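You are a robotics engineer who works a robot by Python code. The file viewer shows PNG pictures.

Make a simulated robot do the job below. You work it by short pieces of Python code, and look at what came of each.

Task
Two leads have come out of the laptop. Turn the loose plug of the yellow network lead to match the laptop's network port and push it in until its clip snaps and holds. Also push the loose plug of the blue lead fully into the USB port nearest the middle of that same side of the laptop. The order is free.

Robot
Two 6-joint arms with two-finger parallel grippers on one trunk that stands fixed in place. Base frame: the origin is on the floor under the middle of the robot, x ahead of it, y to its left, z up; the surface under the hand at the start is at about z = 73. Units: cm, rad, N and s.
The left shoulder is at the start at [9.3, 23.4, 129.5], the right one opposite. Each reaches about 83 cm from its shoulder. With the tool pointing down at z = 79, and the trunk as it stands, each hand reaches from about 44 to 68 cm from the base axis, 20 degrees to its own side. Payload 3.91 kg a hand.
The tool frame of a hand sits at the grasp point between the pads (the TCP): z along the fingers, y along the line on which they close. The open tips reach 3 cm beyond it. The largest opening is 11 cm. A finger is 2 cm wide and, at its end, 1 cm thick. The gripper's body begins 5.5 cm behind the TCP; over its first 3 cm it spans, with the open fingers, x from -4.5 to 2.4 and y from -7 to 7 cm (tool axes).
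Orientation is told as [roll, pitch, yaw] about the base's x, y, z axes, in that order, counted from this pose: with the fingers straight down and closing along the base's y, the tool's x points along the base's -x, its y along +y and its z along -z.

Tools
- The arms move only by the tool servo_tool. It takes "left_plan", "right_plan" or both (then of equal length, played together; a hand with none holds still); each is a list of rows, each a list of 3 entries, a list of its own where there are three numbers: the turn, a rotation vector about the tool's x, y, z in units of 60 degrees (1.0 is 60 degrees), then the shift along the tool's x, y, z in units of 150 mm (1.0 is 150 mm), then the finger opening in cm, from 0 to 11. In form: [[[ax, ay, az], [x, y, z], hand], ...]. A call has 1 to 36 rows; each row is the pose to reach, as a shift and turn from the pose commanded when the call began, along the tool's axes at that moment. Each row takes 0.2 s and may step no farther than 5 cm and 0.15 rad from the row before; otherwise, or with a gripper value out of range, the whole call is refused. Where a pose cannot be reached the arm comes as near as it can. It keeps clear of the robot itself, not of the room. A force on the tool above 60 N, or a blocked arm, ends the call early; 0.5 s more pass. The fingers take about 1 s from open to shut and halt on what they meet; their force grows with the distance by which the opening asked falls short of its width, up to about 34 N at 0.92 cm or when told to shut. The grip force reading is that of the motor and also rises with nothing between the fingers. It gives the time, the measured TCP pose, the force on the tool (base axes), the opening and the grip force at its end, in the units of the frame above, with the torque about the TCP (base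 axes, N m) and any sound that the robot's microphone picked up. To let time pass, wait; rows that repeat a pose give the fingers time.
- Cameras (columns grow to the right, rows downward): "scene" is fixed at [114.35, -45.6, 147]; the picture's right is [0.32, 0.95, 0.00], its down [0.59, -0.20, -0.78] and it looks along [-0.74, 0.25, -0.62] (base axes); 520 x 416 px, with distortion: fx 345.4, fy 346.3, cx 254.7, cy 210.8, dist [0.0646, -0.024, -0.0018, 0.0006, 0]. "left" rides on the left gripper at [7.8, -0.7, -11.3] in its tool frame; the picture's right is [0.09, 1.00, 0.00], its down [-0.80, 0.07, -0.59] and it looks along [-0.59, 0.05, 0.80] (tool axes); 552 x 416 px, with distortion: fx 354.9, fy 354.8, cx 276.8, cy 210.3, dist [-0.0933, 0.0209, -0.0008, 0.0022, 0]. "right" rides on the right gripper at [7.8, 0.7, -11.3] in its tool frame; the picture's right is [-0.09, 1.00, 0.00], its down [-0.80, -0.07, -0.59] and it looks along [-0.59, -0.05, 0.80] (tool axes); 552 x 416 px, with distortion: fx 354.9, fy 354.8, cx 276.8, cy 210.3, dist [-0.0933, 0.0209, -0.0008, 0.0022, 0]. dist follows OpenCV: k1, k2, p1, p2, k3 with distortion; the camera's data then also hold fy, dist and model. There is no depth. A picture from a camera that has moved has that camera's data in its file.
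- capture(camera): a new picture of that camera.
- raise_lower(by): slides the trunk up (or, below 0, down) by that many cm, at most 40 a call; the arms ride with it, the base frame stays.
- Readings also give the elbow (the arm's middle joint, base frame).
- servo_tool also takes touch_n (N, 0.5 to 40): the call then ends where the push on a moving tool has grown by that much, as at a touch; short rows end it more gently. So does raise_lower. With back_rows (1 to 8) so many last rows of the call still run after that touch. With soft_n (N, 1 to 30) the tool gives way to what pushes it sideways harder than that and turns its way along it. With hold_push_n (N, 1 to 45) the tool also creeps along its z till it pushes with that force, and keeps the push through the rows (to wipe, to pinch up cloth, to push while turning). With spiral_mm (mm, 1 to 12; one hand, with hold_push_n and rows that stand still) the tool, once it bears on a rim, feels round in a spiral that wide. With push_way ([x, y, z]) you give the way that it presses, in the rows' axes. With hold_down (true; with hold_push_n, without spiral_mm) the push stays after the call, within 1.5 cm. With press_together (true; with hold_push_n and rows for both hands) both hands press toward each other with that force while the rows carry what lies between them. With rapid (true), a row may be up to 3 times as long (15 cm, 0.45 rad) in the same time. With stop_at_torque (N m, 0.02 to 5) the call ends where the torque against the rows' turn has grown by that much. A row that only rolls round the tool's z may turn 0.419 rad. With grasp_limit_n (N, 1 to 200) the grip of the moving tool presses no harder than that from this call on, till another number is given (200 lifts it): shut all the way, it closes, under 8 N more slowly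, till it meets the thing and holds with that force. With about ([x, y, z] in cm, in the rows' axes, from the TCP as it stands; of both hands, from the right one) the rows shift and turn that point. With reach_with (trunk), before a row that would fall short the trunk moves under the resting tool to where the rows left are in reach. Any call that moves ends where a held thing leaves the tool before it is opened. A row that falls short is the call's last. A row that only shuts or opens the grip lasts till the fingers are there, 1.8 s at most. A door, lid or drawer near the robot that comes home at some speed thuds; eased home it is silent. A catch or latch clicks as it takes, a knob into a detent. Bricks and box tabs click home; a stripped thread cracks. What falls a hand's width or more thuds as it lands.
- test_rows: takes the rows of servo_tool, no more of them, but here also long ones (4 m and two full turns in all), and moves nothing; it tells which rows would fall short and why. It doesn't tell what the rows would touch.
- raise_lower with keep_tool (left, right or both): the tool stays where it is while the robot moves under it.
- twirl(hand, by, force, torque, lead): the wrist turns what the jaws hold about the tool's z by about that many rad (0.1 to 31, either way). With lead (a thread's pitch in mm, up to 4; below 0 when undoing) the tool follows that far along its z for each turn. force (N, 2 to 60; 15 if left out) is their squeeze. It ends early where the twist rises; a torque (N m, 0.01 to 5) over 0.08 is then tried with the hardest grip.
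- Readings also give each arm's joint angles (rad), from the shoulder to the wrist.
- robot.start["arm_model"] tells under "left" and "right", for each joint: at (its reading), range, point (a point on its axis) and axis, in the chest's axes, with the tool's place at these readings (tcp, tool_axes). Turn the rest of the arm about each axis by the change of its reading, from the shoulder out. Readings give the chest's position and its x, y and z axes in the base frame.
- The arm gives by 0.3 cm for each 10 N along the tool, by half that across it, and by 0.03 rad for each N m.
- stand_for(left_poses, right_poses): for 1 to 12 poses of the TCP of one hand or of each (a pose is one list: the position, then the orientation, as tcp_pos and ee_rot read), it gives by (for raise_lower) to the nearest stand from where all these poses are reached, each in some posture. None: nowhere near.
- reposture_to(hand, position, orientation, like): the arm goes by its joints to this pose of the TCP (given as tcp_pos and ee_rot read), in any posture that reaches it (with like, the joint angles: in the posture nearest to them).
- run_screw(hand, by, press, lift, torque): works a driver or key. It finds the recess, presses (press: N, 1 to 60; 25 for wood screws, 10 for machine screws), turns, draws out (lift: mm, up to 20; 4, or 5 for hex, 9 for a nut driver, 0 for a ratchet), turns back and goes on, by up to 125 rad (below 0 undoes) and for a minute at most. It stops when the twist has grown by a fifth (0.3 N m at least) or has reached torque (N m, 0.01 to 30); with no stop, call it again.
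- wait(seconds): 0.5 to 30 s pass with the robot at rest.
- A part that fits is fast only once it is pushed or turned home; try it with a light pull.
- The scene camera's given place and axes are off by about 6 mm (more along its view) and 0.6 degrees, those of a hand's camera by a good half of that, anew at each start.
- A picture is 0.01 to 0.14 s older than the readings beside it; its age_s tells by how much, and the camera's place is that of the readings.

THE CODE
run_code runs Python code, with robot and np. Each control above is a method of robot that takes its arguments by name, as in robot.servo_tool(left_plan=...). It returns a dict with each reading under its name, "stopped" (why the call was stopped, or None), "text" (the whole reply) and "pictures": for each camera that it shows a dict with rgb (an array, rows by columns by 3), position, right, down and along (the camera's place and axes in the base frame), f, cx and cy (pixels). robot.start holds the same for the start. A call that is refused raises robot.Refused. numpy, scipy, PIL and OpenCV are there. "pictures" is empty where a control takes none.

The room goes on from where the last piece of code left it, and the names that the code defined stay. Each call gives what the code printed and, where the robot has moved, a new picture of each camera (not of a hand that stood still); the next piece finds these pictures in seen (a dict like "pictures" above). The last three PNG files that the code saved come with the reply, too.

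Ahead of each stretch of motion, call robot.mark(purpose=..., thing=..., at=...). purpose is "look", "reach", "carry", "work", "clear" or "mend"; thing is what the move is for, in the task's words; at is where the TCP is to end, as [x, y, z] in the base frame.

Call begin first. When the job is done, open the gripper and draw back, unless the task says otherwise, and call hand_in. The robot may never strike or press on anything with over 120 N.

Request:
begin()

```text
The code runs in /workdir/runs/start0.
t: 0.0
left_tcp_pos: [64.12, 23.41, 99.98]
left_ee_rot: [0.002, 0.0, -0.001]
left_force: [0.4, 0.0, -0.3]
left_moment: [-0.03, -0.02, 0.01]
left_gripper_width: 11.03
left_grip_force: 0.1
left_joint angles: [0.855, 0.201, 0.0, 1.189, 0.241, -2.019, 0.143]
left_elbow: [36.95, 26.97, 108.43]
right_tcp_pos: [33.03, -40.4, 101.6]
right_ee_rot: [0.004, 0.001, 0.0]
right_force: [-0.4, 0.1, -0.8]
right_moment: [-0.04, -0.01, 0.01]
right_gripper_width: 10.97
right_grip_force: 0.2
right_joint angles: [-0.054, 1.187, 0.0, 2.276, 1.237, -1.773, 0.648]
right_elbow: [8.81, -56.12, 115.58]
trunk travel left (down, up): [-78.4, 15.6]
chest position: [0.5, -0.3, 128.91]
chest axes: [[1.0, 0.0, -0.0038], [0.0, 1.0, 0.0013], [0.0038, -0.0013, 1.0]]
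at 0 s; pictures: scene, right, left
```

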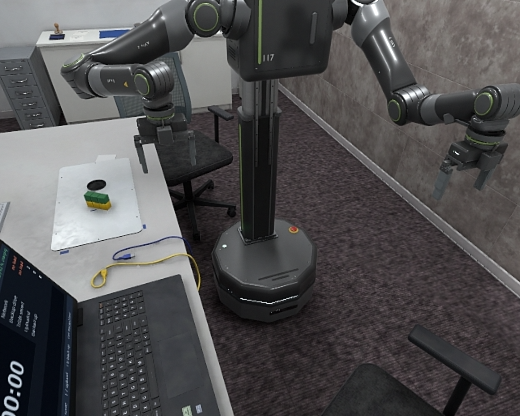

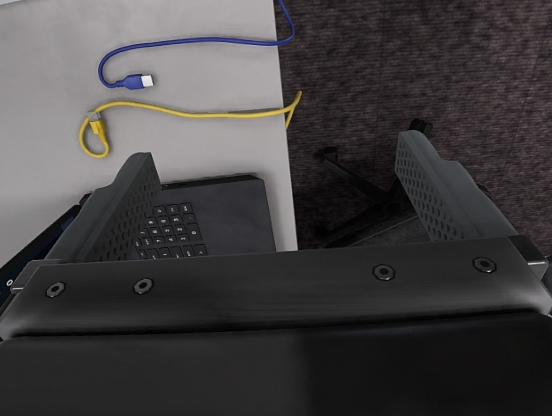

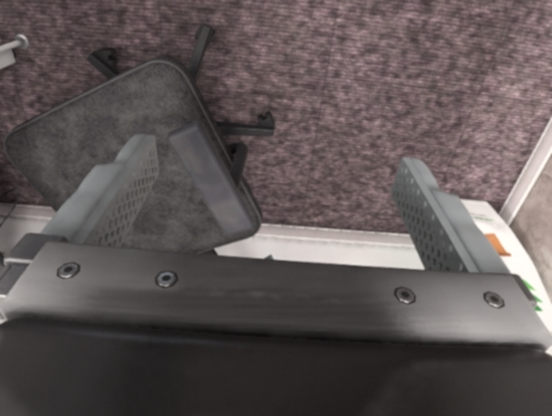

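```python
import numpy as np, cv2
from PIL import Image
s=robot.start
print(s.keys())
for k,v in s.items():
    if k not in('pictures','text'): print(k,v)
for c,p in s['pictures'].items():
    print(c,{k:v for k,v in p.items() if k!='rgb'})
def save(name,rgb,box=None,z=4):
    im=rgb if box is None else rgb[box[1]:box[3],box[0]:box[2]]
    im=cv2.resize(im,None,fx=z,fy=z,interpolation=cv2.INTER_CUBIC)
    Image.fromarray(im).save(name)
save('a.png',s['pictures']['scene']['rgb'],(0,130,260,416),4)
save('b.png',s['pictures']['right']['rgb'],(40,0,340,270),4)
```

```text
dict_keys(['stopped', 'text', 't', 'left_tcp_pos', 'left_ee_rot', 'left_force', 'left_moment', 'left_gripper_width', 'left_grip_force', 'left_joint angles', 'left_elbow', 'right_tcp_pos', 'right_ee_rot', 'right_force', 'right_moment', 'right_gripper_width', 'right_grip_force', 'right_joint angles', 'right_elbow', 'trunk travel left (down, up)', 'chest position', 'chest axes', 'pictures', 'arm_model'])
stopped None
t 0.0
left_tcp_pos [64.12, 23.41, 99.98]
left_ee_rot [0.002, 0.0, -0.001]
left_force [0.4, 0.0, -0.3]
left_moment [-0.03, -0.02, 0.01]
left_gripper_width 11.03
left_grip_force 0.1
left_joint angles [0.855, 0.201, 0.0, 1.189, 0.241, -2.019, 0.143]
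left_elbow [36.95, 26.97, 108.43]
right_tcp_pos [33.03, -40.4, 101.6]
right_ee_rot [0.004, 0.001, 0.0]
right_force [-0.4, 0.1, -0.8]
right_moment [-0.04, -0.01, 0.01]
right_gripper_width 10.97
right_grip_force 0.2
right_joint angles [-0.054, 1.187, 0.0, 2.276, 1.237, -1.773, 0.648]
right_elbow [8.81, -56.12, 115.58]
trunk travel left (down, up) [-78.4, 15.6]
chest position [0.5, -0.3, 128.91]
chest axes [[1.0, 0.0, -0.0038], [0.0, 1.0, 0.0013], [0.0038, -0.0013, 1.0]]
arm_model {'left': {'at': [0.85573, 0.20054, 0.0, 1.18857, 0.24138, -2.02004, 0.14329], 'range': [[-1.15192, 2.96706], [-0.40143, 2.56563], [0.0, 0.0], [0.03491, 2.51327], [-2.86234, 2.86234], [-2.00713, 2.00713], [-3.00197, 3.00197]], 'point': [[7.52, 16.67, 0.02], [8.82, 23.52, 0.6], [16.77, 24.71, -6.16], [36.61, 27.12, -20.47], [45.76, 26.26, -18.12], [63.27, 23.69, -9.42], [63.32, 23.69, -14.92]], 'axis': [[0.0009, -0.9692, -0.2461], [0.6529, -0.1858, 0.7343], [0.0, 0.0, 0.0], [-0.0365, -0.976, -0.2146], [-0.8879, 0.1302, -0.4412], [-0.145, -0.9894, -0.0001], [-0.0075, 0.001, 1.0]], 'slides': [False, False, False, False, False, False, False], 'tcp': [63.42, 23.67, -28.42], 'tool_axes': [[-1.0, 0.0022, -0.0075], [0.0022, 1.0, -0.001], [0.0075, -0.001, -1.0]]}, 'right': {'at': [-0.05463, 1.1863, 0.0, 2.27661, 1.23761, -1.77378, 0.64734], 'range': [[-1.15192, 2.96706], [-0.40143, 2.56563], [0.0, 0.0], [0.03491, 2.51327], [-2.86234, 2.86234], [-2.00713, 2.00713], [-3.00197, 3.00197]], 'point': [[7.52, -16.33, 0.07], [7.42, -23.33, 0.08], [7.1, -33.06, -3.84], [8.33, -55.81, -13.08], [16.82, -51.75, -11.81], [32.21, -40.09, -7.78], [32.24, -40.1, -13.28]], 'axis': [[-0.0009, -0.9686, 0.2487], [-0.9987, 0.0136, 0.0492], [0.0, 0.0, 0.0], [0.0405, -0.3742, 0.9265], [0.7802, 0.5911, 0.2047], [0.6032, -0.7976, 0.0045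], [0.0052, -0.0017, -1.0]], 'slides': [False, False, False, False, False, False, False], 'tcp': [32.31, -40.13, -26.78], 'tool_axes': [[-1.0, -0.0001, -0.0052], [-0.0001, 1.0, -0.0017], [0.0052, -0.0017, -1.0]]}}
scene {'position': array([114.35, -45.6 , 147.  ]), 'right': array([0.3243, 0.9459, 0.    ]), 'down': array([ 0.589 , -0.2019, -0.7825]), 'along': array([-0.7402,  0.2538, -0.6227]), 'f': 345.4, 'cx': 254.7, 'cy': 210.8, 'fy': 346.3, 'dist': array([ 0.0646, -0.024 , -0.0018,  0.0006,  0.    ]), 'model': 'radial', 'age_s': 0.037}
right {'position': array([ 25.29, -39.68, 113.05]), 'right': array([8.770e-02, 9.961e-01, 7.000e-04]), 'down': array([ 0.802 , -0.0709,  0.5931]), 'along': array([ 0.5908, -0.0514, -0.8051]), 'f': 354.9, 'cx': 276.8, 'cy': 210.3, 'fy': 354.8, 'dist': array([-0.0933,  0.0209, -0.0008,  0.0022,  0.    ]), 'model': 'radial', 'age_s': 0.035}
left {'position': array([ 56.29,  22.69, 111.34]), 'right': array([-0.0854,  0.9963,  0.0022]), 'down': array([0.8009, 0.0674, 0.5949]), 'along': array([ 0.5926,  0.0525, -0.8038]), 'f': 354.9, 'cx': 276.8, 'cy': 210.3, 'fy': 354.8, 'dist': array([-0.0933,  0.0209, -0.0008,  0.0022,  0.    ]), 'model': 'radial', 'age_s': 0.034}
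at 0 s; pictures: a.png, b.png
```

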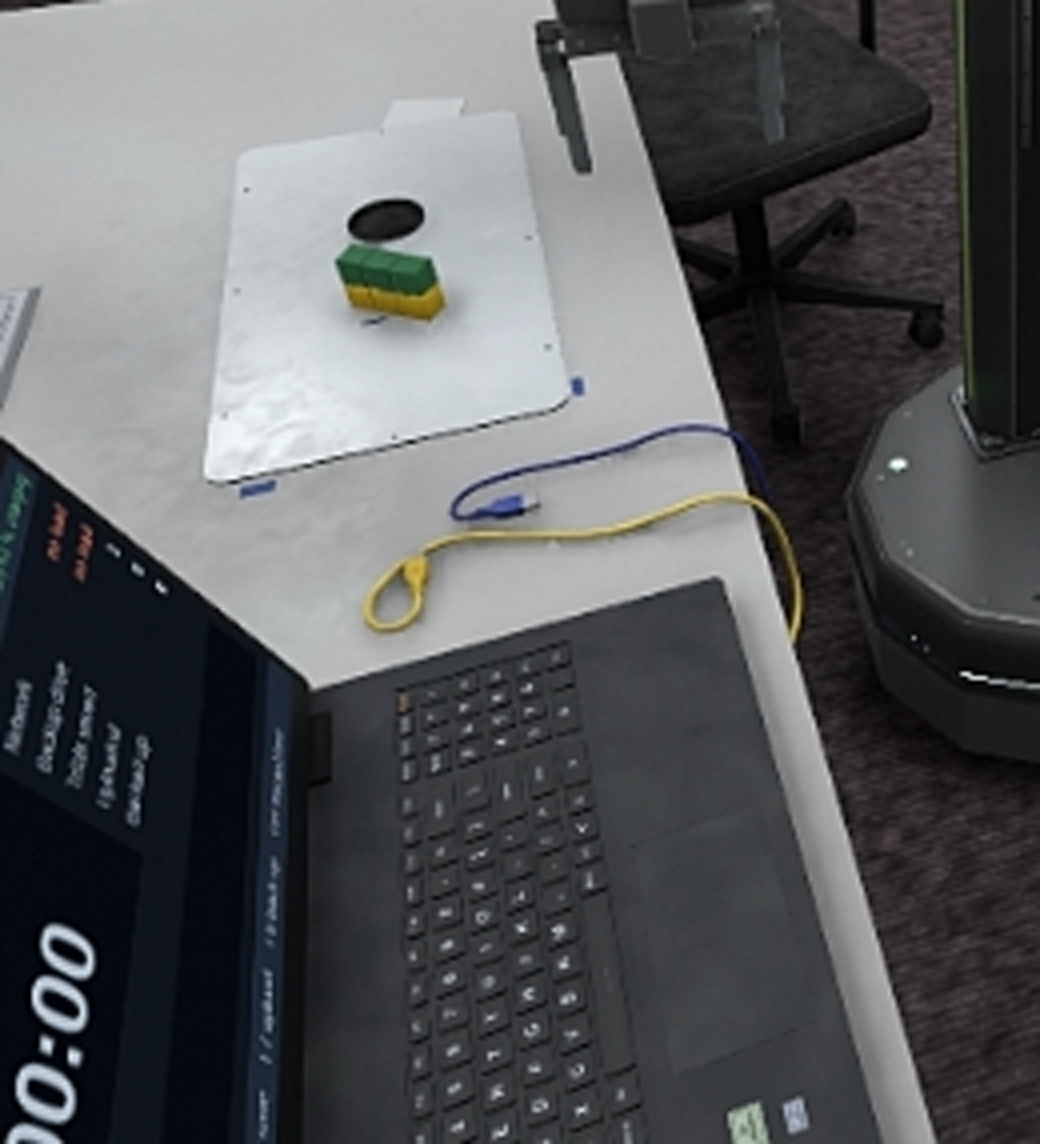

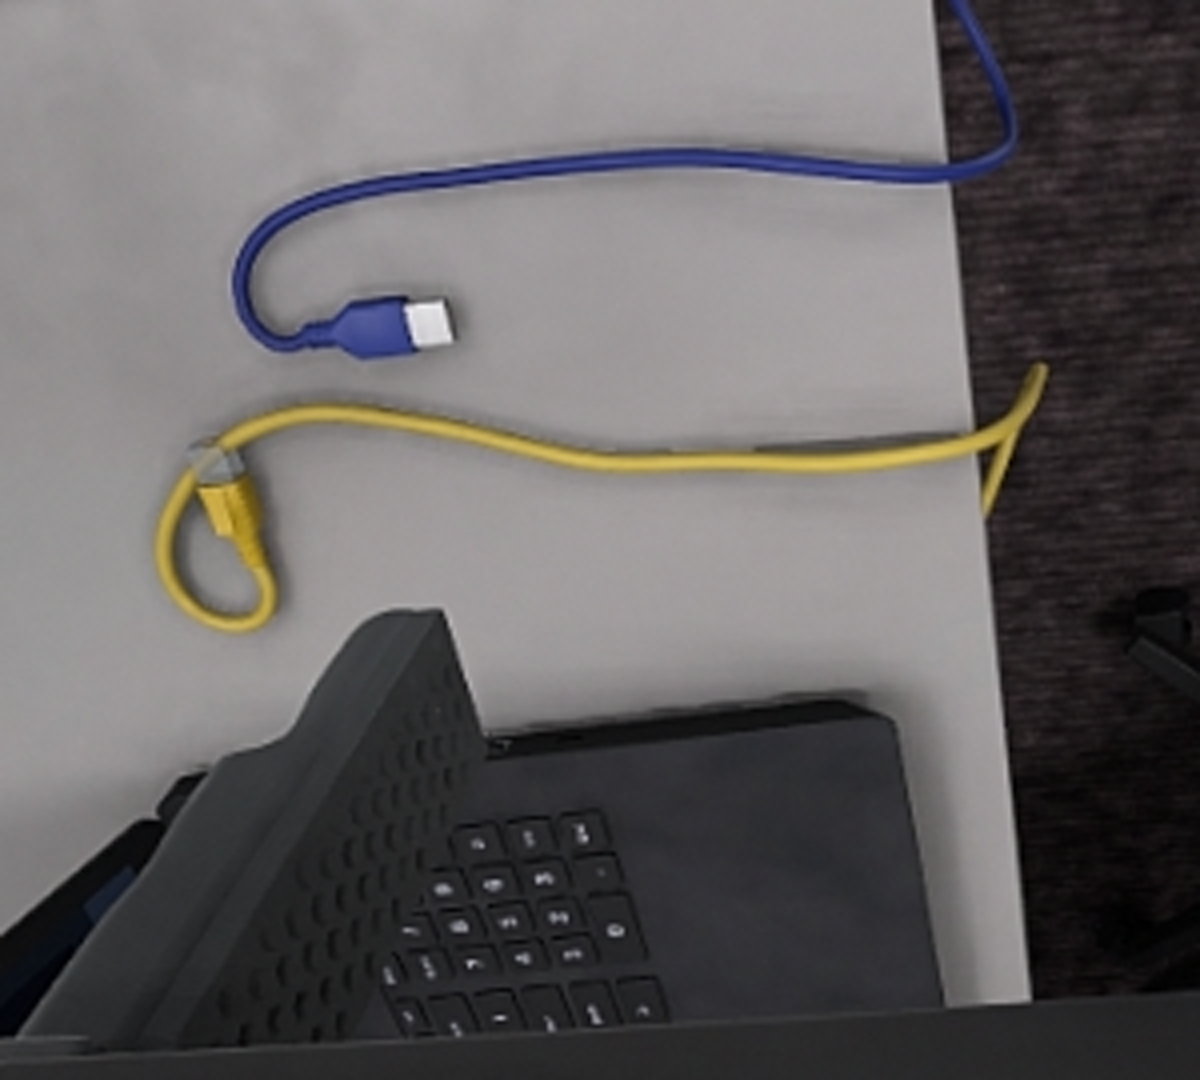

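```python
from scipy.spatial.transform import Rotation as Rot
np.set_printoptions(precision=3,suppress=True,linewidth=150)
def Kd(p): return np.array([[p['f'],0,p['cx']],[0,p.get('fy',p['f']),p['cy']],[0,0,1.]]),np.array(p['dist'],float)
def Rc(p):
    M=np.array([p['right'],p['down'],p['along']],float).T
    U,_,V=np.linalg.svd(M); return U@V
def ray(p,uv):
    K,d=Kd(p); n=cv2.undistortPointsIter(np.array([[uv]],float),K,d,None,None,(cv2.TERM_CRITERIA_COUNT|cv2.TERM_CRITERIA_EPS,50,1e-9))[0,0]
    v=Rc(p)@np.array([n[0],n[1],1]); return np.array(p['position'],float),v/np.linalg.norm(v)
def onz(p,uv,z):
    o,v=ray(p,uv); return o+v*(z-o[2])/v[2]
def proj(p,X):
    K,d=Kd(p); X=np.atleast_2d(X); Y=(X-np.array(p['position']))@Rc(p)
    return cv2.projectPoints(Y.astype(float),np.zeros(3),np.zeros(3),K,d)[0].reshape(-1,2)
def tri(obs):
    A=np.zeros((3,3));b=np.zeros(3)
    for p,uv in obs:
        o,v=ray(p,uv);M=np.eye(3)-np.outer(v,v);A+=M;b+=M@o
    X=np.linalg.solve(A,b); return X,[np.round(proj(p,X)[0]-uv,1) for p,uv in obs]
S0=s['pictures']['scene'];R0=s['pictures']['right']
def sc(x,y): return ((x+.5)/4-.5,130+(y+.5)/4-.5)
def rc(x,y): return (40+(x+.5)/4-.5,(y+.5)/4-.5)
for n,a,b in [('usb body',sc(505,507),rc(375,326)),('yellow boot',sc(416,572),rc(228,505)),('loop',sc(385,628),rc(235,625)),('laptop corner',sc(720,578),rc(893,718)),('blue edge',sc(725,432),rc(948,174))]:
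    print(n,tri([(S0,a),(R0,b)]), onz(S0,a,73.5),onz(R0,b,73.5))
for n,a in [('hinge corner',sc(310,692)),('screen edge',sc(0,437)),('front',sc(885,1140)),('table edge',sc(620,55)),('table edge',sc(945,1140)),('plate',sc(570,402)),('plate',sc(210,482)),('bricks',sc(390,310))]:
    print(n,onz(S0,a,73),onz(S0,a,75.5))
save('a.png',R0['rgb'],(70,60,170,165),10)
save('b.png',S0['rgb'],(80,240,150,300),14)
save('c.png',S0['rgb'],(0,230,110,416),6)
```

```text
usb body (array([ 35.064, -57.421,  73.26 ]), [array([2.4, 0.3]), array([-6.1,  0.2])]) [ 34.956 -58.025  73.5  ] [ 35.066 -56.613  73.5  ]
yellow boot (array([ 39.745, -63.482,  73.491]), [array([2.2, 0.5]), array([-5. ,  0.3])]) [ 39.379 -64.043  73.5  ] [ 39.771 -62.829  73.5  ]
loop (array([ 43.927, -65.29 ,  73.079]), [array([3.1, 0.6]), array([-6.4,  0.6])]) [ 43.839 -65.946  73.5  ] [ 43.733 -64.139  73.5  ]
laptop corner (array([ 48.232, -43.942,  74.961]), [array([ 1.9, -0.3]), array([-4.1,  0.2])]) [ 46.826 -44.431  73.5  ] [ 49.135 -43.57   73.5  ]
blue edge (array([ 32.638, -41.016,  73.873]), [array([ 2.2, -0.4]), array([-6.6,  0.3])]) [ 32.18  -41.673  73.5  ] [ 32.744 -40.346  73.5  ]
hinge corner [ 47.227 -70.419  73.   ] [ 49.495 -69.58   75.5  ]
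screen edge [ 14.28  -93.487  73.   ] [ 17.661 -91.87   75.5  ]
front [ 84.754 -42.466  73.   ] [ 85.753 -42.572  75.5  ]
table edge [-34.249 -42.349  73.   ] [-29.229 -42.459  75.5  ]
table edge [ 85.714 -39.691  73.   ] [ 86.681 -39.891  75.5  ]
plate [ 24.103 -52.703  73.   ] [ 27.152 -52.463  75.5  ]
plate [ 24.664 -78.294  73.   ] [ 27.694 -77.189  75.5  ]
bricks [  6.922 -66.168  73.   ] [ 10.551 -65.473  75.5  ]
at 0 s; pictures: a.png, b.png, c.png
```

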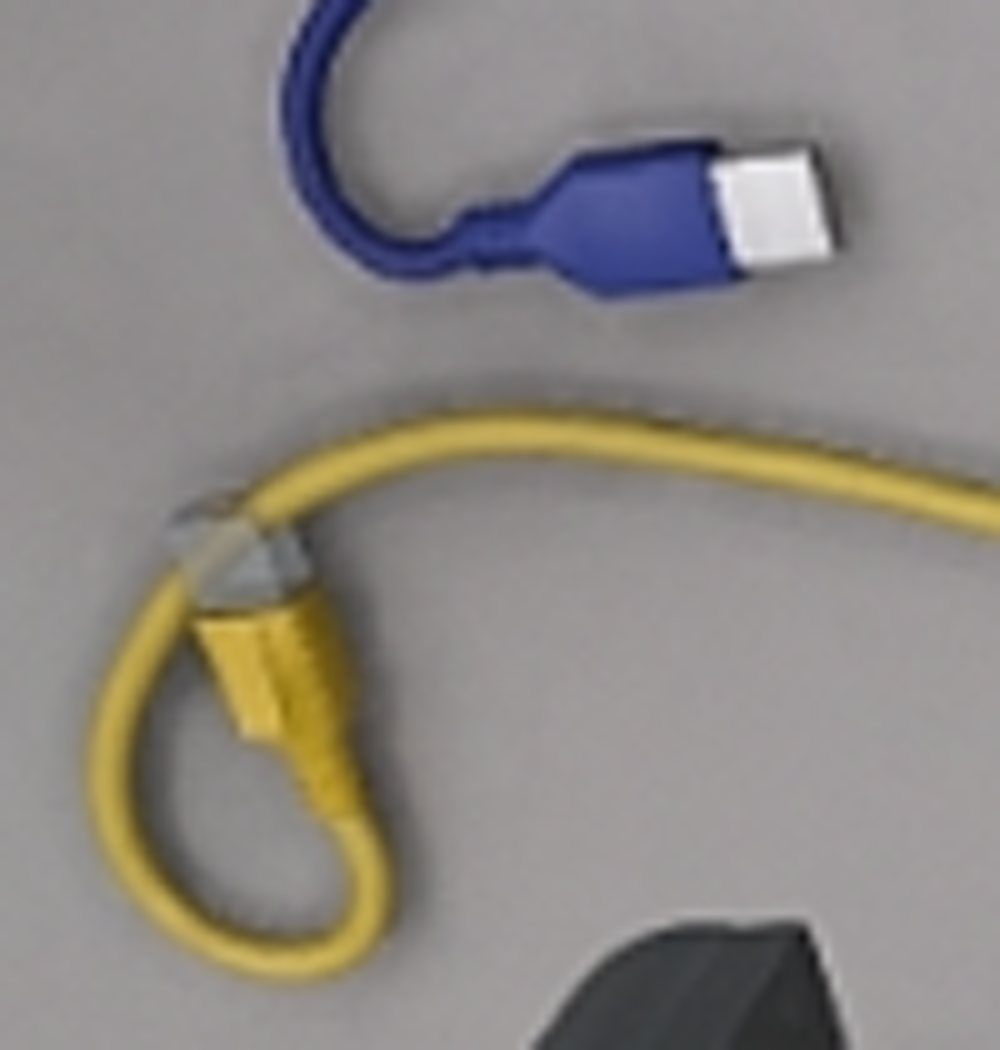

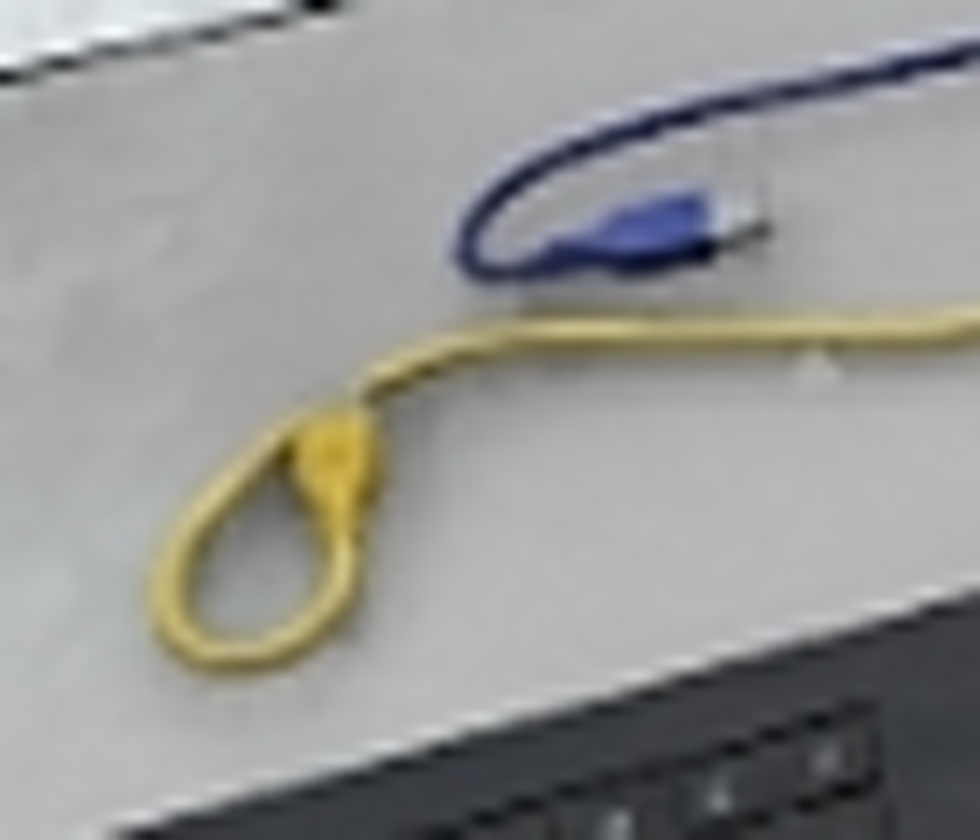

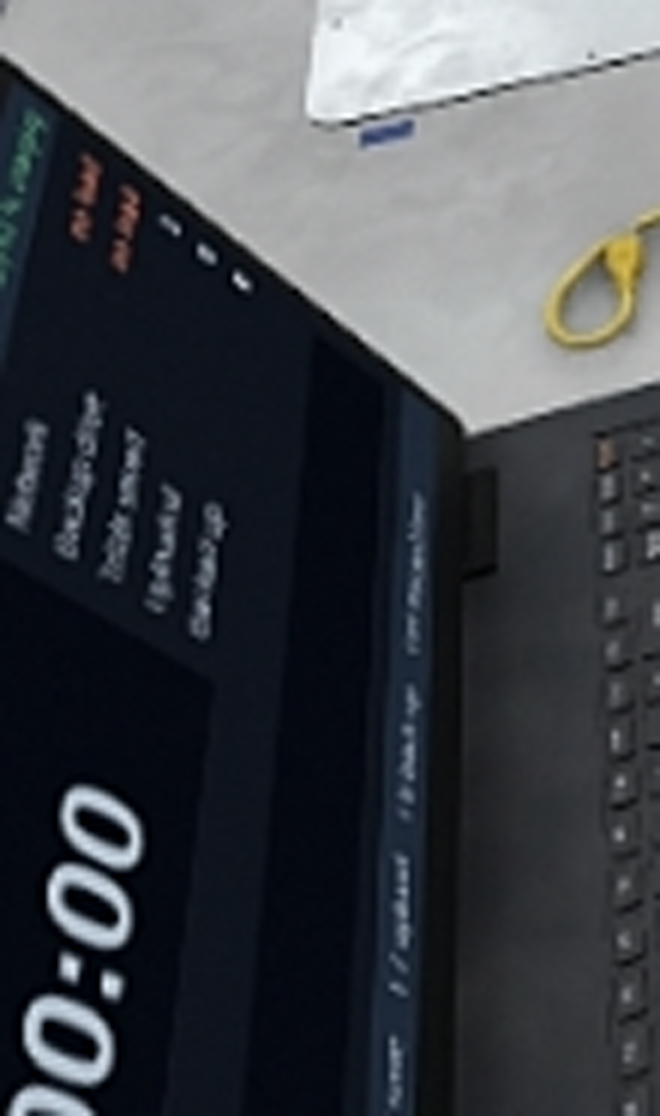

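```python
from scipy.optimize import least_squares
RZ=np.diag([-1.,1,-1])
def E2R(e): return Rot.from_euler('xyz',e).as_matrix()@RZ
def R2E(R): return Rot.from_matrix(R@RZ).as_euler('xyz')
def D(r,p,y): return E2R(np.radians([r,p,y]))
last=dict(s)
def pose(h='right'): return np.array(last[h+'_tcp_pos'],float),E2R(last[h+'_ee_rot'])
AM=s['arm_model']
def fk(q,h='right',chest=None,allpts=False):
    m=AM[h];T=np.eye(4);pts=[]
    for i in range(7):
        p=np.array(m['point'][i]);pts.append(T[:3,:3]@p+T[:3,3])
        if i==2: continue
        a=np.array(m['axis'][i]);a=a/np.linalg.norm(a)
        R=Rot.from_rotvec(a*(q[i]-m['at'][i])).as_matrix();M=np.eye(4);M[:3,:3]=R;M[:3,3]=p-R@p;T=T@M
    c=np.array(last['chest position'] if chest is None else chest);C=np.array(last['chest axes']).T
    P=c+C@(T[:3,:3]@np.array(m['tcp'])+T[:3,3]);R=C@T[:3,:3]@np.array(m['tool_axes']).T
    if allpts: return P,R,[c+C@p for p in pts]
    return P,R
idx=[0,1,3,4,5,6]
def ik(P,R,q0,h='right',chest=None):
    rg=np.array(AM[h]['range'])[idx]
    def f(x):
        q=np.zeros(7);q[idx]=x;p,r=fk(q,h,chest)
        return np.r_[p-P,20*Rot.from_matrix(r@R.T).as_rotvec()]
    r=least_squares(f,np.clip(np.array(q0)[idx],rg[:,0]+1e-3,rg[:,1]-1e-3),bounds=(rg[:,0],rg[:,1]))
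    q=np.zeros(7);q[idx]=r.x;return q,np.linalg.norm(r.fun)
q0=np.array(s['right_joint angles']);print(fk(q0))
poses={'look':([40,-57,83],(0,-35,0)),'insY':([44,-65,77],(0,-25,0)),'insY0':([45,-65,76.5],(0,0,0)),'mid':([40,-63,85],(0,-25,90)),'grB':([35,-57.5,76.3],(0,-25,100)),'grY':([40,-63.5,76.3],(0,-25,190)),'grY0':([40,-63.5,76.3],(0,0,190))}
for dz in (0,-8,-15,-22,-30):
    ch=np.array(s['chest position'])+[0,0,dz];q=q0;print(dz)
    for n,(P,e) in poses.items():
        q,er=ik(np.array(P,float),D(*e),q,chest=ch);print('  ',n,q,round(er,2),fk(q,chest=ch,allpts=True)[2][3])
print(robot.stand_for(right_poses=[list(P)+list(np.radians(e)) for P,e in poses.values()]))
```

```text
(array([ 32.753, -40.423, 101.976]), array([[-1.   ,  0.001,  0.003],
       [ 0.001,  1.   , -0.001],
       [-0.003, -0.001, -1.   ]]))
0
   look [-0.267  0.929  0.     1.484  1.09  -0.66  -0.219] 0.0 [  2.311 -51.551 108.47 ]
   insY [ 0.144  0.836  0.     0.786  1.223 -0.842 -0.731] 0.0 [ 14.43  -49.458 106.061]
   insY0 [ 0.632  0.767  0.     0.123  0.756 -1.06  -0.802] 0.22 [ 28.637 -46.078 110.882]
   mid [ 0.385  0.95   0.     0.528  1.243 -1.596 -2.345] 0.0 [ 20.567 -51.39  111.3  ]
   grB [ 0.19   0.823  0.     0.698  1.21  -1.491 -2.432] 0.0 [ 15.853 -49.062 106.035]
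   grY [ 0.136  0.726  0.     1.158  0.465 -1.568 -3.002] 13.66 [ 14.436 -46.73  103.312]
   grY0 [-0.055  0.794  0.     1.344  0.558 -1.201 -3.002] 11.24 [  8.272 -48.598 104.325]
-8
   look [-0.367  1.174  0.     1.688  1.134 -0.651  0.031] 0.0 [  1.687 -55.706 108.17 ]
   insY [ 0.023  0.989  0.     1.11   1.227 -0.946 -0.469] 0.0 [ 10.639 -52.858 101.744]
   insY0 [ 0.374  0.885  0.     0.784  0.839 -1.41  -0.501] 0.0 [ 20.793 -50.03  101.471]
   mid [ 0.265  1.089  0.     0.856  1.415 -1.706 -2.123] 0.0 [ 16.525 -54.294 106.054]
   grB [ 0.055  0.971  0.     1.054  1.369 -1.59  -2.204] 0.0 [ 11.535 -52.477 101.307]
   grY [ 0.087  0.899  0.     1.378  0.719 -1.737 -3.002] 12.08 [ 12.582 -50.962  99.431]
   grY0 [-0.108  0.993  0.     1.528  0.8   -1.311 -3.002] 9.39 [  7.027 -52.969 101.771]
-15
   look [-0.519  1.502  0.     1.811  1.251 -0.491  0.248] 0.0 [  3.454 -58.379 112.193]
   insY [-0.044  1.148  0.     1.288  1.309 -0.997 -0.321] 0.0 [  8.976 -55.56   99.495]
   insY0 [ 0.33   0.996  0.     1.     0.934 -1.562 -0.39 ] 0.0 [ 18.795 -52.475  96.95 ]
   mid [ 0.235  1.215  0.     1.     1.551 -1.774 -2.002] 0.0 [ 15.003 -56.172 102.752]
   grB [-0.014  1.123  0.     1.243  1.534 -1.624 -2.067] 0.0 [  9.673 -55.187  98.752]
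   grY [ 0.091  1.038  0.     1.487  0.896 -1.846 -3.002] 10.65 [ 12.391 -53.704  96.423]
   grY0 [-0.132  1.175  0.     1.625  0.995 -1.355 -3.002] 7.83 [  6.991 -55.946 100.385]
-22
   look [-0.676  1.87   0.     1.817  1.52  -0.289  0.306] 2.78 [  9.567 -57.383 116.041]
   insY [-0.101  1.333  0.     1.403  1.448 -1.008 -0.223] 0.0 [  8.169 -57.673  98.581]
   insY0 [ 0.335  1.108  0.     1.129  1.035 -1.683 -0.313] 0.0 [ 17.991 -54.454  93.273]
   mid [ 0.25   1.335  0.     1.072  1.668 -1.843 -1.916] 0.0 [ 14.424 -57.401  99.774]
   grB [-0.067  1.299  0.     1.366  1.72  -1.623 -1.974] 0.0 [  8.721 -57.369  97.448]
   grY [ 0.126  1.165  0.     1.548  1.051 -1.943 -3.002] 9.42 [ 12.885 -55.684  93.535]
   grY0 [-0.149  1.37   0.     1.681  1.193 -1.361 -3.002] 6.61 [  7.468 -57.956  99.852]
-30
   look [-0.341  1.87   0.     1.741  1.766 -0.765  0.121] 6.48 [  9.897 -57.238 108.607]
   insY [-0.197  1.594  0.     1.469  1.697 -0.953 -0.185] 0.0 [  8.09  -58.672  99.533]
   insY0 [ 0.393  1.226  0.     1.2    1.134 -1.812 -0.259] 0.0 [ 18.034 -55.979  89.411]
   mid [ 0.34   1.442  0.     1.085  1.746 -1.958 -1.846] 0.0 [ 14.799 -57.967  95.887]
   grB [-0.139  1.535  0.     1.439  1.965 -1.587 -1.938] 0.0 [  8.392 -58.649  97.53 ]
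   grY [ 0.172  1.317  0.     1.588  1.228 -2.007 -3.002] 8.47 [ 13.169 -57.357  90.737]
   grY0 [-0.174  1.611  0.     1.706  1.423 -1.333 -3.002] 5.91 [  8.424 -58.654 100.133]
{'stopped': None, 'text': 'by: None', 'by': None, 'pictures': {}}
at 0 s; pictures: scene
```

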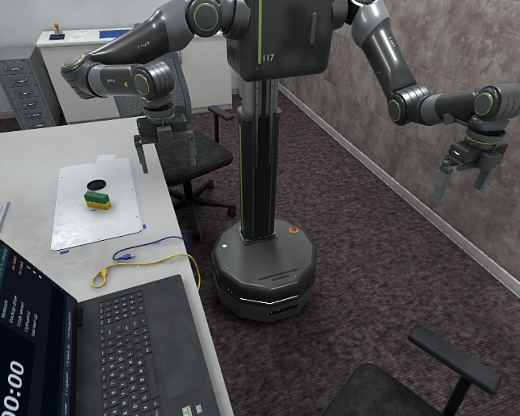

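```python
from scipy.spatial.transform import Slerp
def upd(r,h='right',show=True):
    last.update({k:v for k,v in r.items() if k not in('pictures',)})
    if show:
        print('t',r.get('t'),'stopped',r.get('stopped'),'| pos',r.get(h+'_tcp_pos'),'rot',np.degrees(r.get(h+'_ee_rot')).round(1),'F',r.get(h+'_force'),'M',r.get(h+'_moment'),'w',r.get(h+'_gripper_width'),'g',r.get(h+'_grip_force'),'q',r.get(h+'_joint angles'))
        ex=[l for l in r['text'].split('\n') if not l.startswith(('left_','right_','t:','chest','trunk'))]
        if ex: print('   ',ex)
    return r
def rows_for(wps,h='right',step=3.5,ang=0.13,ease=True,n=None,w0=None):
    # wps: list of (P,R,width); smooth path from the present pose
    P0,R0_=pose(h);w0=min(11,max(0,last[h+'_gripper_width'])) if w0 is None else w0
    Ps=[P0]+[np.array(w[0],float) for w in wps];Rs=[R0_]+[w[1] for w in wps];Ws=[w0]+[w[2] for w in wps]
    L=[0]
    for i in range(1,len(Ps)):
        L.append(L[-1]+max(np.linalg.norm(Ps[i]-Ps[i-1])/step,Rot.from_matrix(Rs[i]@Rs[i-1].T).magnitude()/ang,1e-3))
    L=np.array(L);N=n or int(np.ceil(L[-1]))+(2 if ease else 0)
    if ease and N>=4:
        v=np.ones(N);v[0]=v[-1]=0.33;v[1]=v[-2]=0.67;u=np.cumsum(v)/v.sum()*L[-1]
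    else: u=np.arange(1,N+1)/N*L[-1]
    u=np.clip(u,0,L[-1]);sl=Slerp(L,Rot.from_matrix(np.array(Rs)));out=[]
    for t in u:
        P=np.array([np.interp(t,L,np.array(Ps)[:,k]) for k in range(3)]);R=sl(t).as_matrix()
        out.append([list(Rot.from_matrix(R0_.T@R).as_rotvec()/np.radians(60)),list(R0_.T@(P-P0)/15),float(np.interp(t,L,Ws))])
    return out
def go(wps,h='right',step=3.5,ang=0.13,ease=True,n=None,w0=None,**kw):
    return upd(robot.servo_tool(**{h+'_plan':rows_for(wps,h,step,ang,ease,n,w0)},**kw),h)
robot.mark(purpose='look',thing="laptop's ports",at=[41,-59,80.5])
upd(robot.raise_lower(by=-11))
rows=rows_for([([41,-59,80.5],D(0,-35,0),11)])
print(robot.test_rows(right_plan=rows)['text'])
upd(robot.servo_tool(right_plan=rows))
L1=robot.capture(camera='right')['pictures']['right']
save('a.png',L1['rgb'],(0,0,552,260),3)
```

```text
t 1.9 stopped None | pos [33.01, -40.4, 90.76] rot [0.2 0.2 0. ] F [-0.7, 0.8, 0.7] M [0.0, -0.02, 0.01] w 10.97 g 0.0 q [-0.054, 1.18, 0.0, 2.274, 1.232, -1.777, 0.642]
every row is in reach
t 4.8 stopped None | pos [41.15, -58.98, 80.63] rot [ -0.1 -35.1   0.2] F [-0.2, -0.1, -0.1] M [0.01, 0.0, -0.03] w 10.97 g 0.0 q [-0.34, 1.199, 0.0, 1.621, 1.232, -0.644, -0.063]
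    ["right joints allow a turn about the tool's z of: [2.967, -2.967]"]
at 5 s; pictures: scene, right, left, a.png
```

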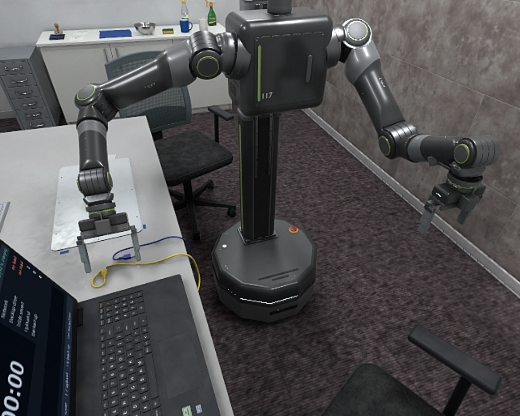

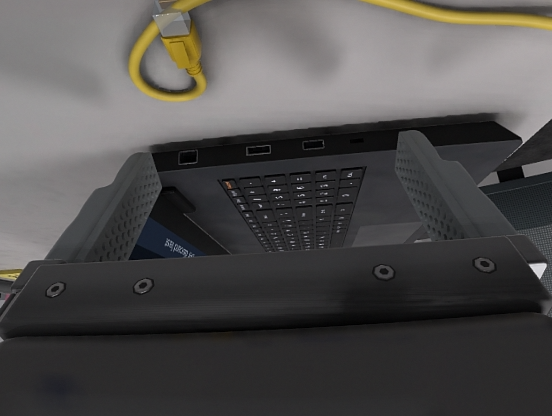

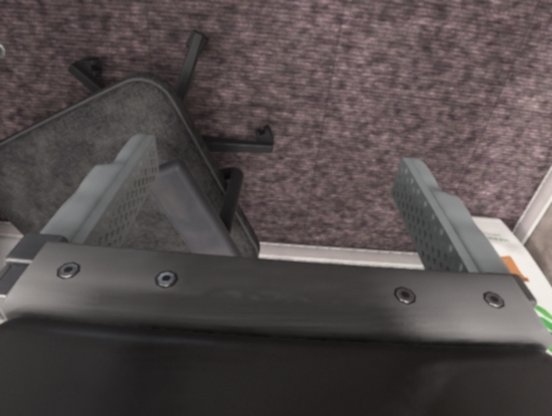

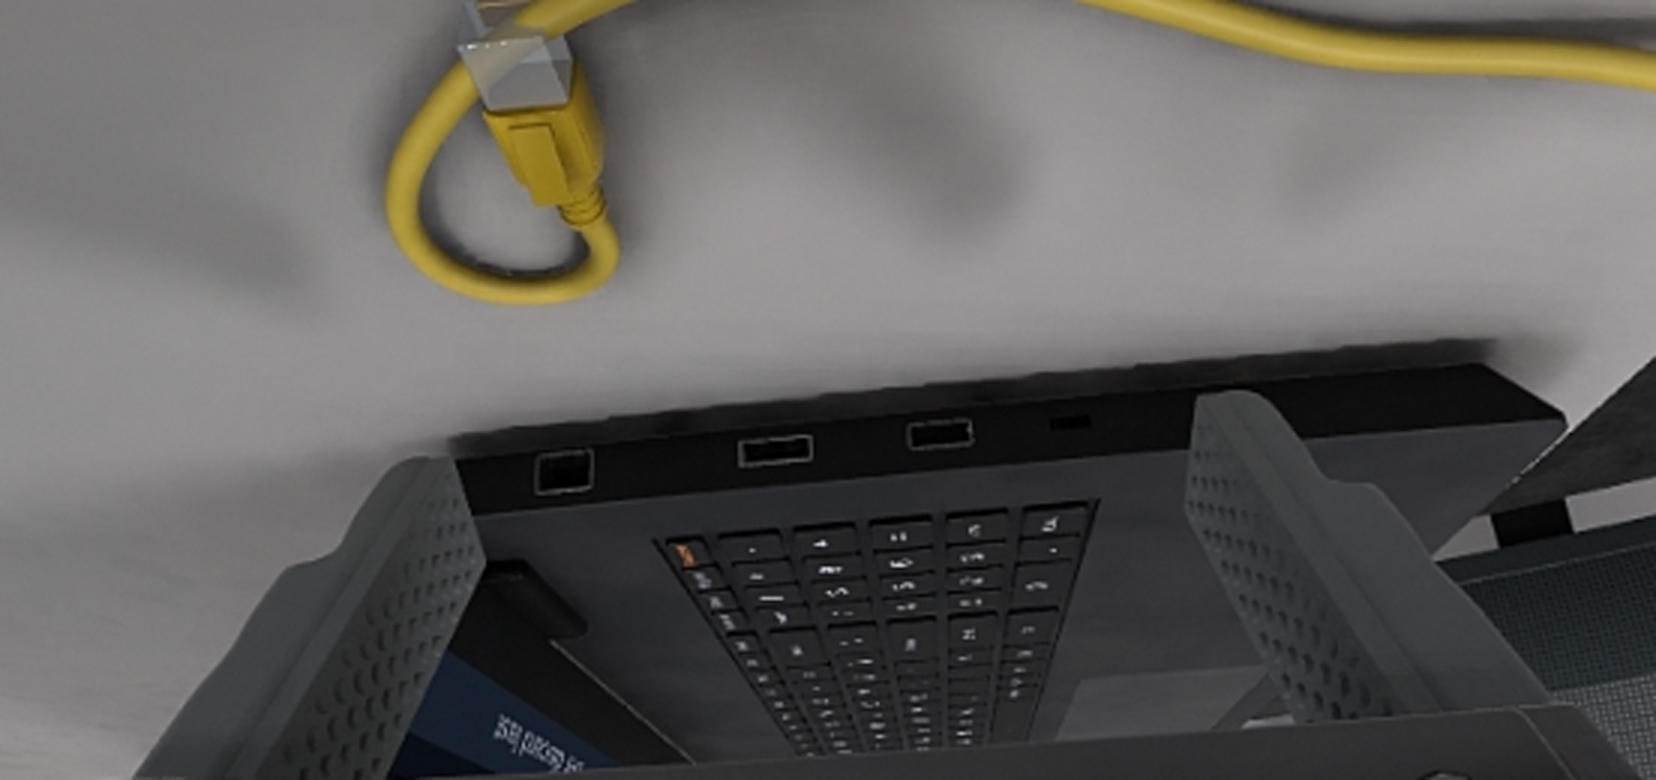

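```python
def savg(name,rgb,box,z=10,g=0.5,flip=True,gain=1.0,interp=cv2.INTER_CUBIC):
    im=rgb[box[1]:box[3],box[0]:box[2]].astype(np.float32)/255
    im=cv2.resize(im,None,fx=z,fy=z,interpolation=interp)
    im=(np.clip(im*gain,0,1)**g*255).astype(np.uint8)
    if flip: im=im[::-1,::-1]
    Image.fromarray(np.ascontiguousarray(im)).save(name)
caps=[robot.capture(camera='right')['pictures']['right']['rgb'].astype(float) for i in range(6)]
print(np.std(caps,axis=0).mean())
A=np.mean(caps,axis=0)
savg('a.png',A,(168,138,212,176),24,0.6,gain=3)
savg('b.png',A,(235,125,375,170),10,0.6,gain=3)
savg('c.png',A,(125,0,225,105),10,1,flip=True)
```

```text
2.650286715251012
at 5 s; pictures: a.png, b.png, c.png
```

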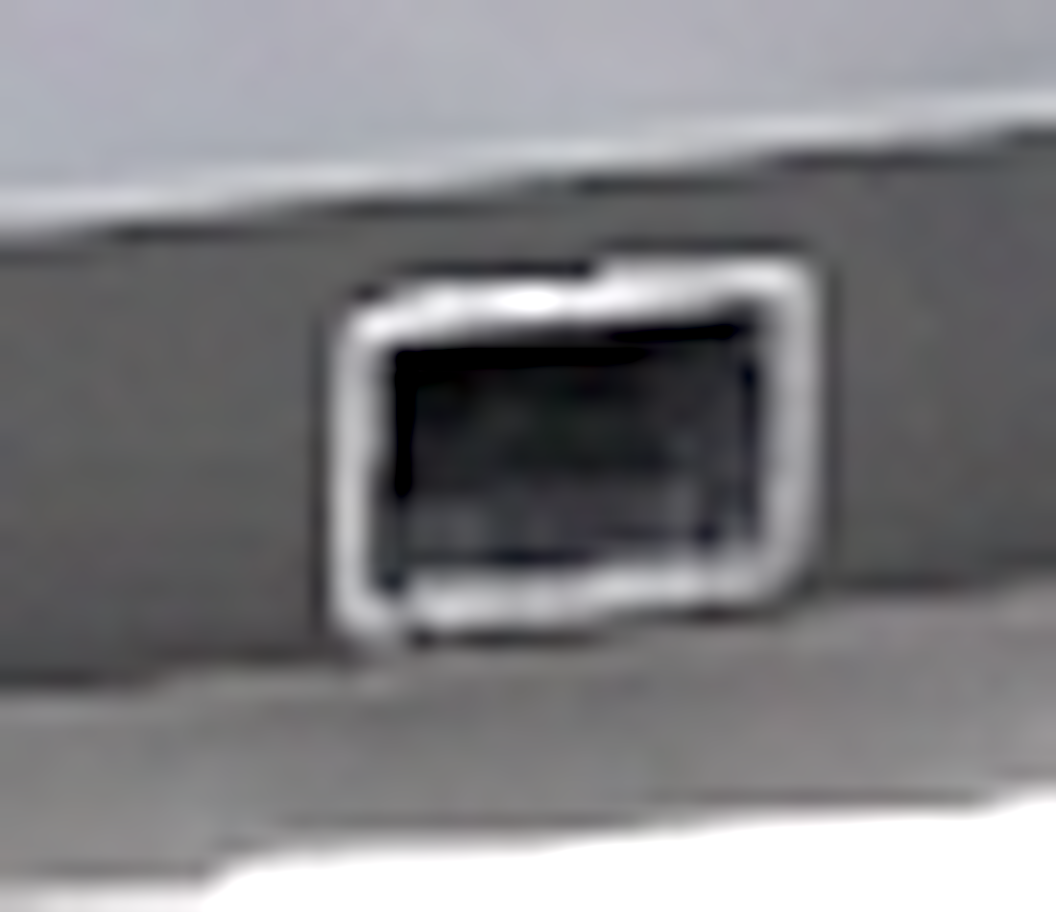

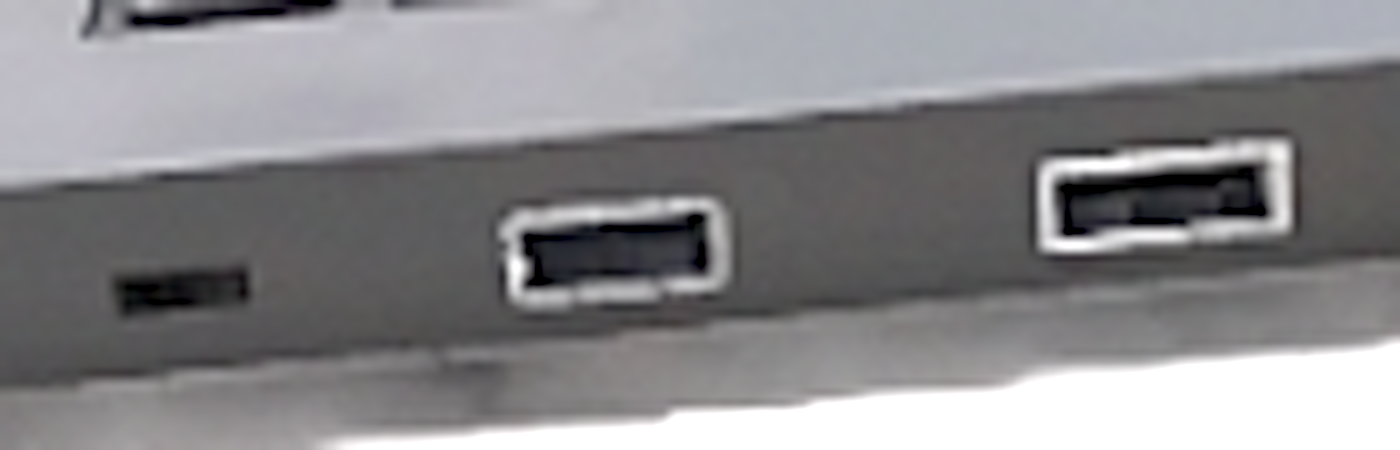

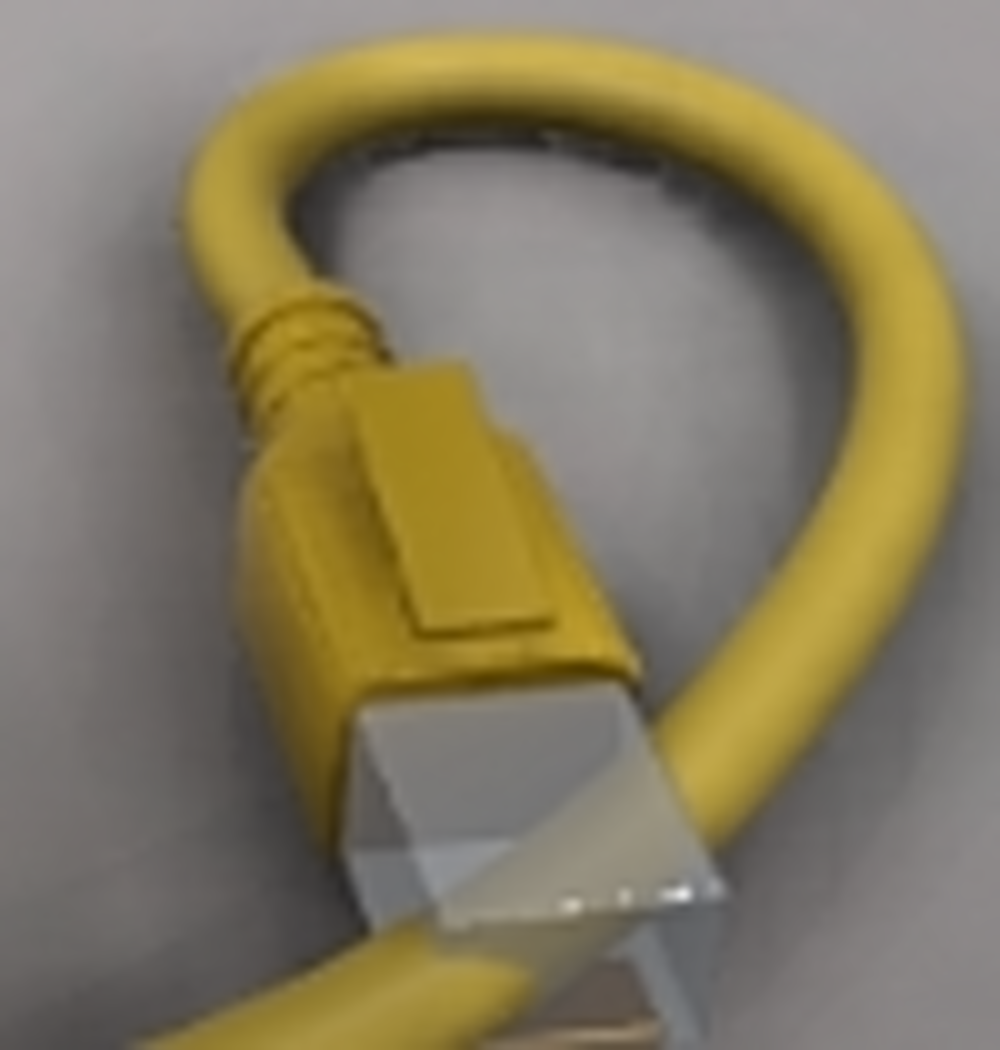

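```python
def avg(cam='right',n=30):
    acc=0
    for i in range(n):
        p=robot.capture(camera=cam)['pictures'][cam];acc=acc+p['rgb'].astype(float)
    p=dict(p);p['rgb']=acc/n;return p
import time;t=time.time()
L1=avg(n=50);print(time.time()-t)
A=L1['rgb']
savg('a.png',A,(172,142,206,172),30,0.8,gain=7,interp=cv2.INTER_NEAREST)
savg('b.png',A,(240,132,332,162),16,0.8,gain=6)
print(A[148:167,177:200].mean(2)[::-1,::-1].round().astype(int))
print((A[148:167,177:200,0]-A[148:167,177:200,2])[::-1,::-1].round().astype(int))
```

```text
15.955520868301392
[[ 15  15  15  16  17  17  17  17  17  17  17  17  17  17  15  16  16  16  16  15  15  17  17]
 [ 17  17  17  17  17  15  15  15  15  15  15  15  13  13  13  13  13  13  13  13  14  14  16]
 [ 17  17  17  15  14  13  14  12  13  14  15  12  16  53  56  56  55  56  64  71  66  39  15]
 [ 17  16  14  15  37  57  78  72  80  96 102  82  85  83  73  60  50  39  24  26  43  45  14]
 [ 17  15  33  77  77  67  57  41  34  30  27  19  19  14  11   7   5   2   1   8  30  43  14]
 [ 17  15  41  44  12   5   3   1   0   0   0   0   0   0   0   1   2   3   4  12  33  43  14]
 [ 17  15  44  30   0   0   0   1   1   1   1   1   1   1   2   3   4   4   4   4  33  45  15]
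 [ 17  14  49  33   1   1   1   1   2   2   2   1   1   1   2   4   5   5   6   5  31  41  13]
 [ 17  14  52  34   1   1   1   1   4   4   3   3   3   3   3   5   5   6   8   6  33  41  13]
 [ 16  13  52  35   2   3   3   4   4   3   2   2   3   3   3   4   8   7   8   8  34  40  13]
 [ 15  13  53  23   0   3   4   4   4   3   3   3   2   3   3   3   7   8   9  10  34  37  13]
 [ 15  13  57  18   0   4   4   5   6   7   6   7   6   7   8   8  13   7   7  10  42  36  13]
 [ 15  12  57  19   6  10  10  12   9   7   9   8   8   7   9  11  14   7  11  12  40  32  12]
 [ 15  12  56  19   7  10  11  13   9   7   9   8   8   8   8  10  13   6  18  19  37  27  12]
 [ 14  11  51  18   7  10  10  11   8   5   7   8  13  23  27  29  35  29  36  37  36  19  11]
 [ 13  11  52  25   8  33  37  41  40  37  44  42  51  61  59  56  57  45  46  36  21   9  11]
 [ 13  11  46  54  36  43  59  56  50  44  48  41  38  28  21  17  14   7  10  11  13  19  22]
 [ 12  10  20  32  26   8  16  12   9   8  11  11  13  18  20  23  24  25  25  25  25  29  30]
 [ 11  12  13  19  22  22  25  26  25  24  24  23  24  25  24  24  24  25  24  25  25  26  26]]
[[-1 -1 -1  0  0  0  0  0  0  0  0  0  0  0  0  0  0 -1 -1 -1 -1 -1 -1]
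 [ 0  0  0  0  0  0  0 -1 -1 -1  0 -1 -1 -1 -1 -1 -1 -1 -1 -1 -1 -1 -1]
 [ 0  0  0  0 -1 -1 -1 -1 -1 -1 -1 -1 -1 -2 -2 -2 -1 -1 -1 -1 -1 -1 -1]
 [ 0  0 -1 -1 -1 -2 -2 -2 -2 -2 -2 -2 -2 -2 -2 -2 -1 -1 -1 -1 -1 -1 -1]
 [ 0  0 -1 -2 -2 -2 -2 -2 -2 -2 -1 -1 -1 -1 -1 -1 -1 -1 -1 -1 -1 -1 -1]
 [ 0 -1 -1 -1 -1 -1 -1 -1  0  0  0  0  0  0  0 -1 -1 -1 -1 -1 -1 -1 -1]
 [ 0 -1 -1 -1  0  0  0  0  0  0  0  0  0  0  0 -1 -1 -1 -1 -2 -1 -1 -1]
 [ 0  0 -1 -1 -1  0  0  0  0  0  0  0  0  0  0 -1 -1 -1 -1 -2 -1 -1  0]
 [ 0  0 -1 -1 -1 -1 -1 -1 -1 -1 -1 -1 -1 -1 -1 -1 -1 -1 -1 -2 -1 -1  0]
 [ 0  0 -1 -1 -1 -1 -1 -1 -1 -1 -1 -1  0  0  0 -1 -1 -1 -1 -1 -1 -1  0]
 [ 0  0 -1 -1 -1 -1 -1 -1 -1 -1 -1 -1 -1 -1 -1 -1 -1 -1 -1 -1 -1 -1  0]
 [ 0  0 -1 -1  0 -1 -1 -1 -1 -1 -1 -1 -1 -1 -1 -1 -1 -1 -1 -2 -1 -1 -1]
 [ 0  0 -1 -1 -1 -1 -1 -1 -1 -1 -1 -1 -1 -1 -2 -2 -2 -1 -2 -2 -2 -1 -1]
 [ 0  0 -1 -1 -1 -1 -2 -2 -1 -1 -1 -1 -2 -2 -2 -2 -2 -2 -2 -1 -1 -1 -1]
 [ 0  0 -1 -1 -2 -2 -2 -2 -2 -2 -2 -2 -2 -2 -2 -2 -2 -2 -1 -1 -1 -1  0]
 [ 0  0 -1 -1 -2 -2 -2 -2 -2 -2 -2 -2 -2 -2 -2 -2 -1 -1 -1  0  0  0  0]
 [ 0  0 -1 -1 -1 -1 -1 -1 -1 -1 -1 -1 -1 -1  0  0  0  0  0  0  0  0  0]
 [ 0  0  0  0  0  0  0  0  0  0  0  0  0  0  1  1  1  1  1  1  1  1  1]
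 [ 1  1  1  1  1  1  1  1  1  1  1  0  1  1  1  1  1  1  1  1  0  1  1]]
at 5 s; pictures: a.png, b.png
```

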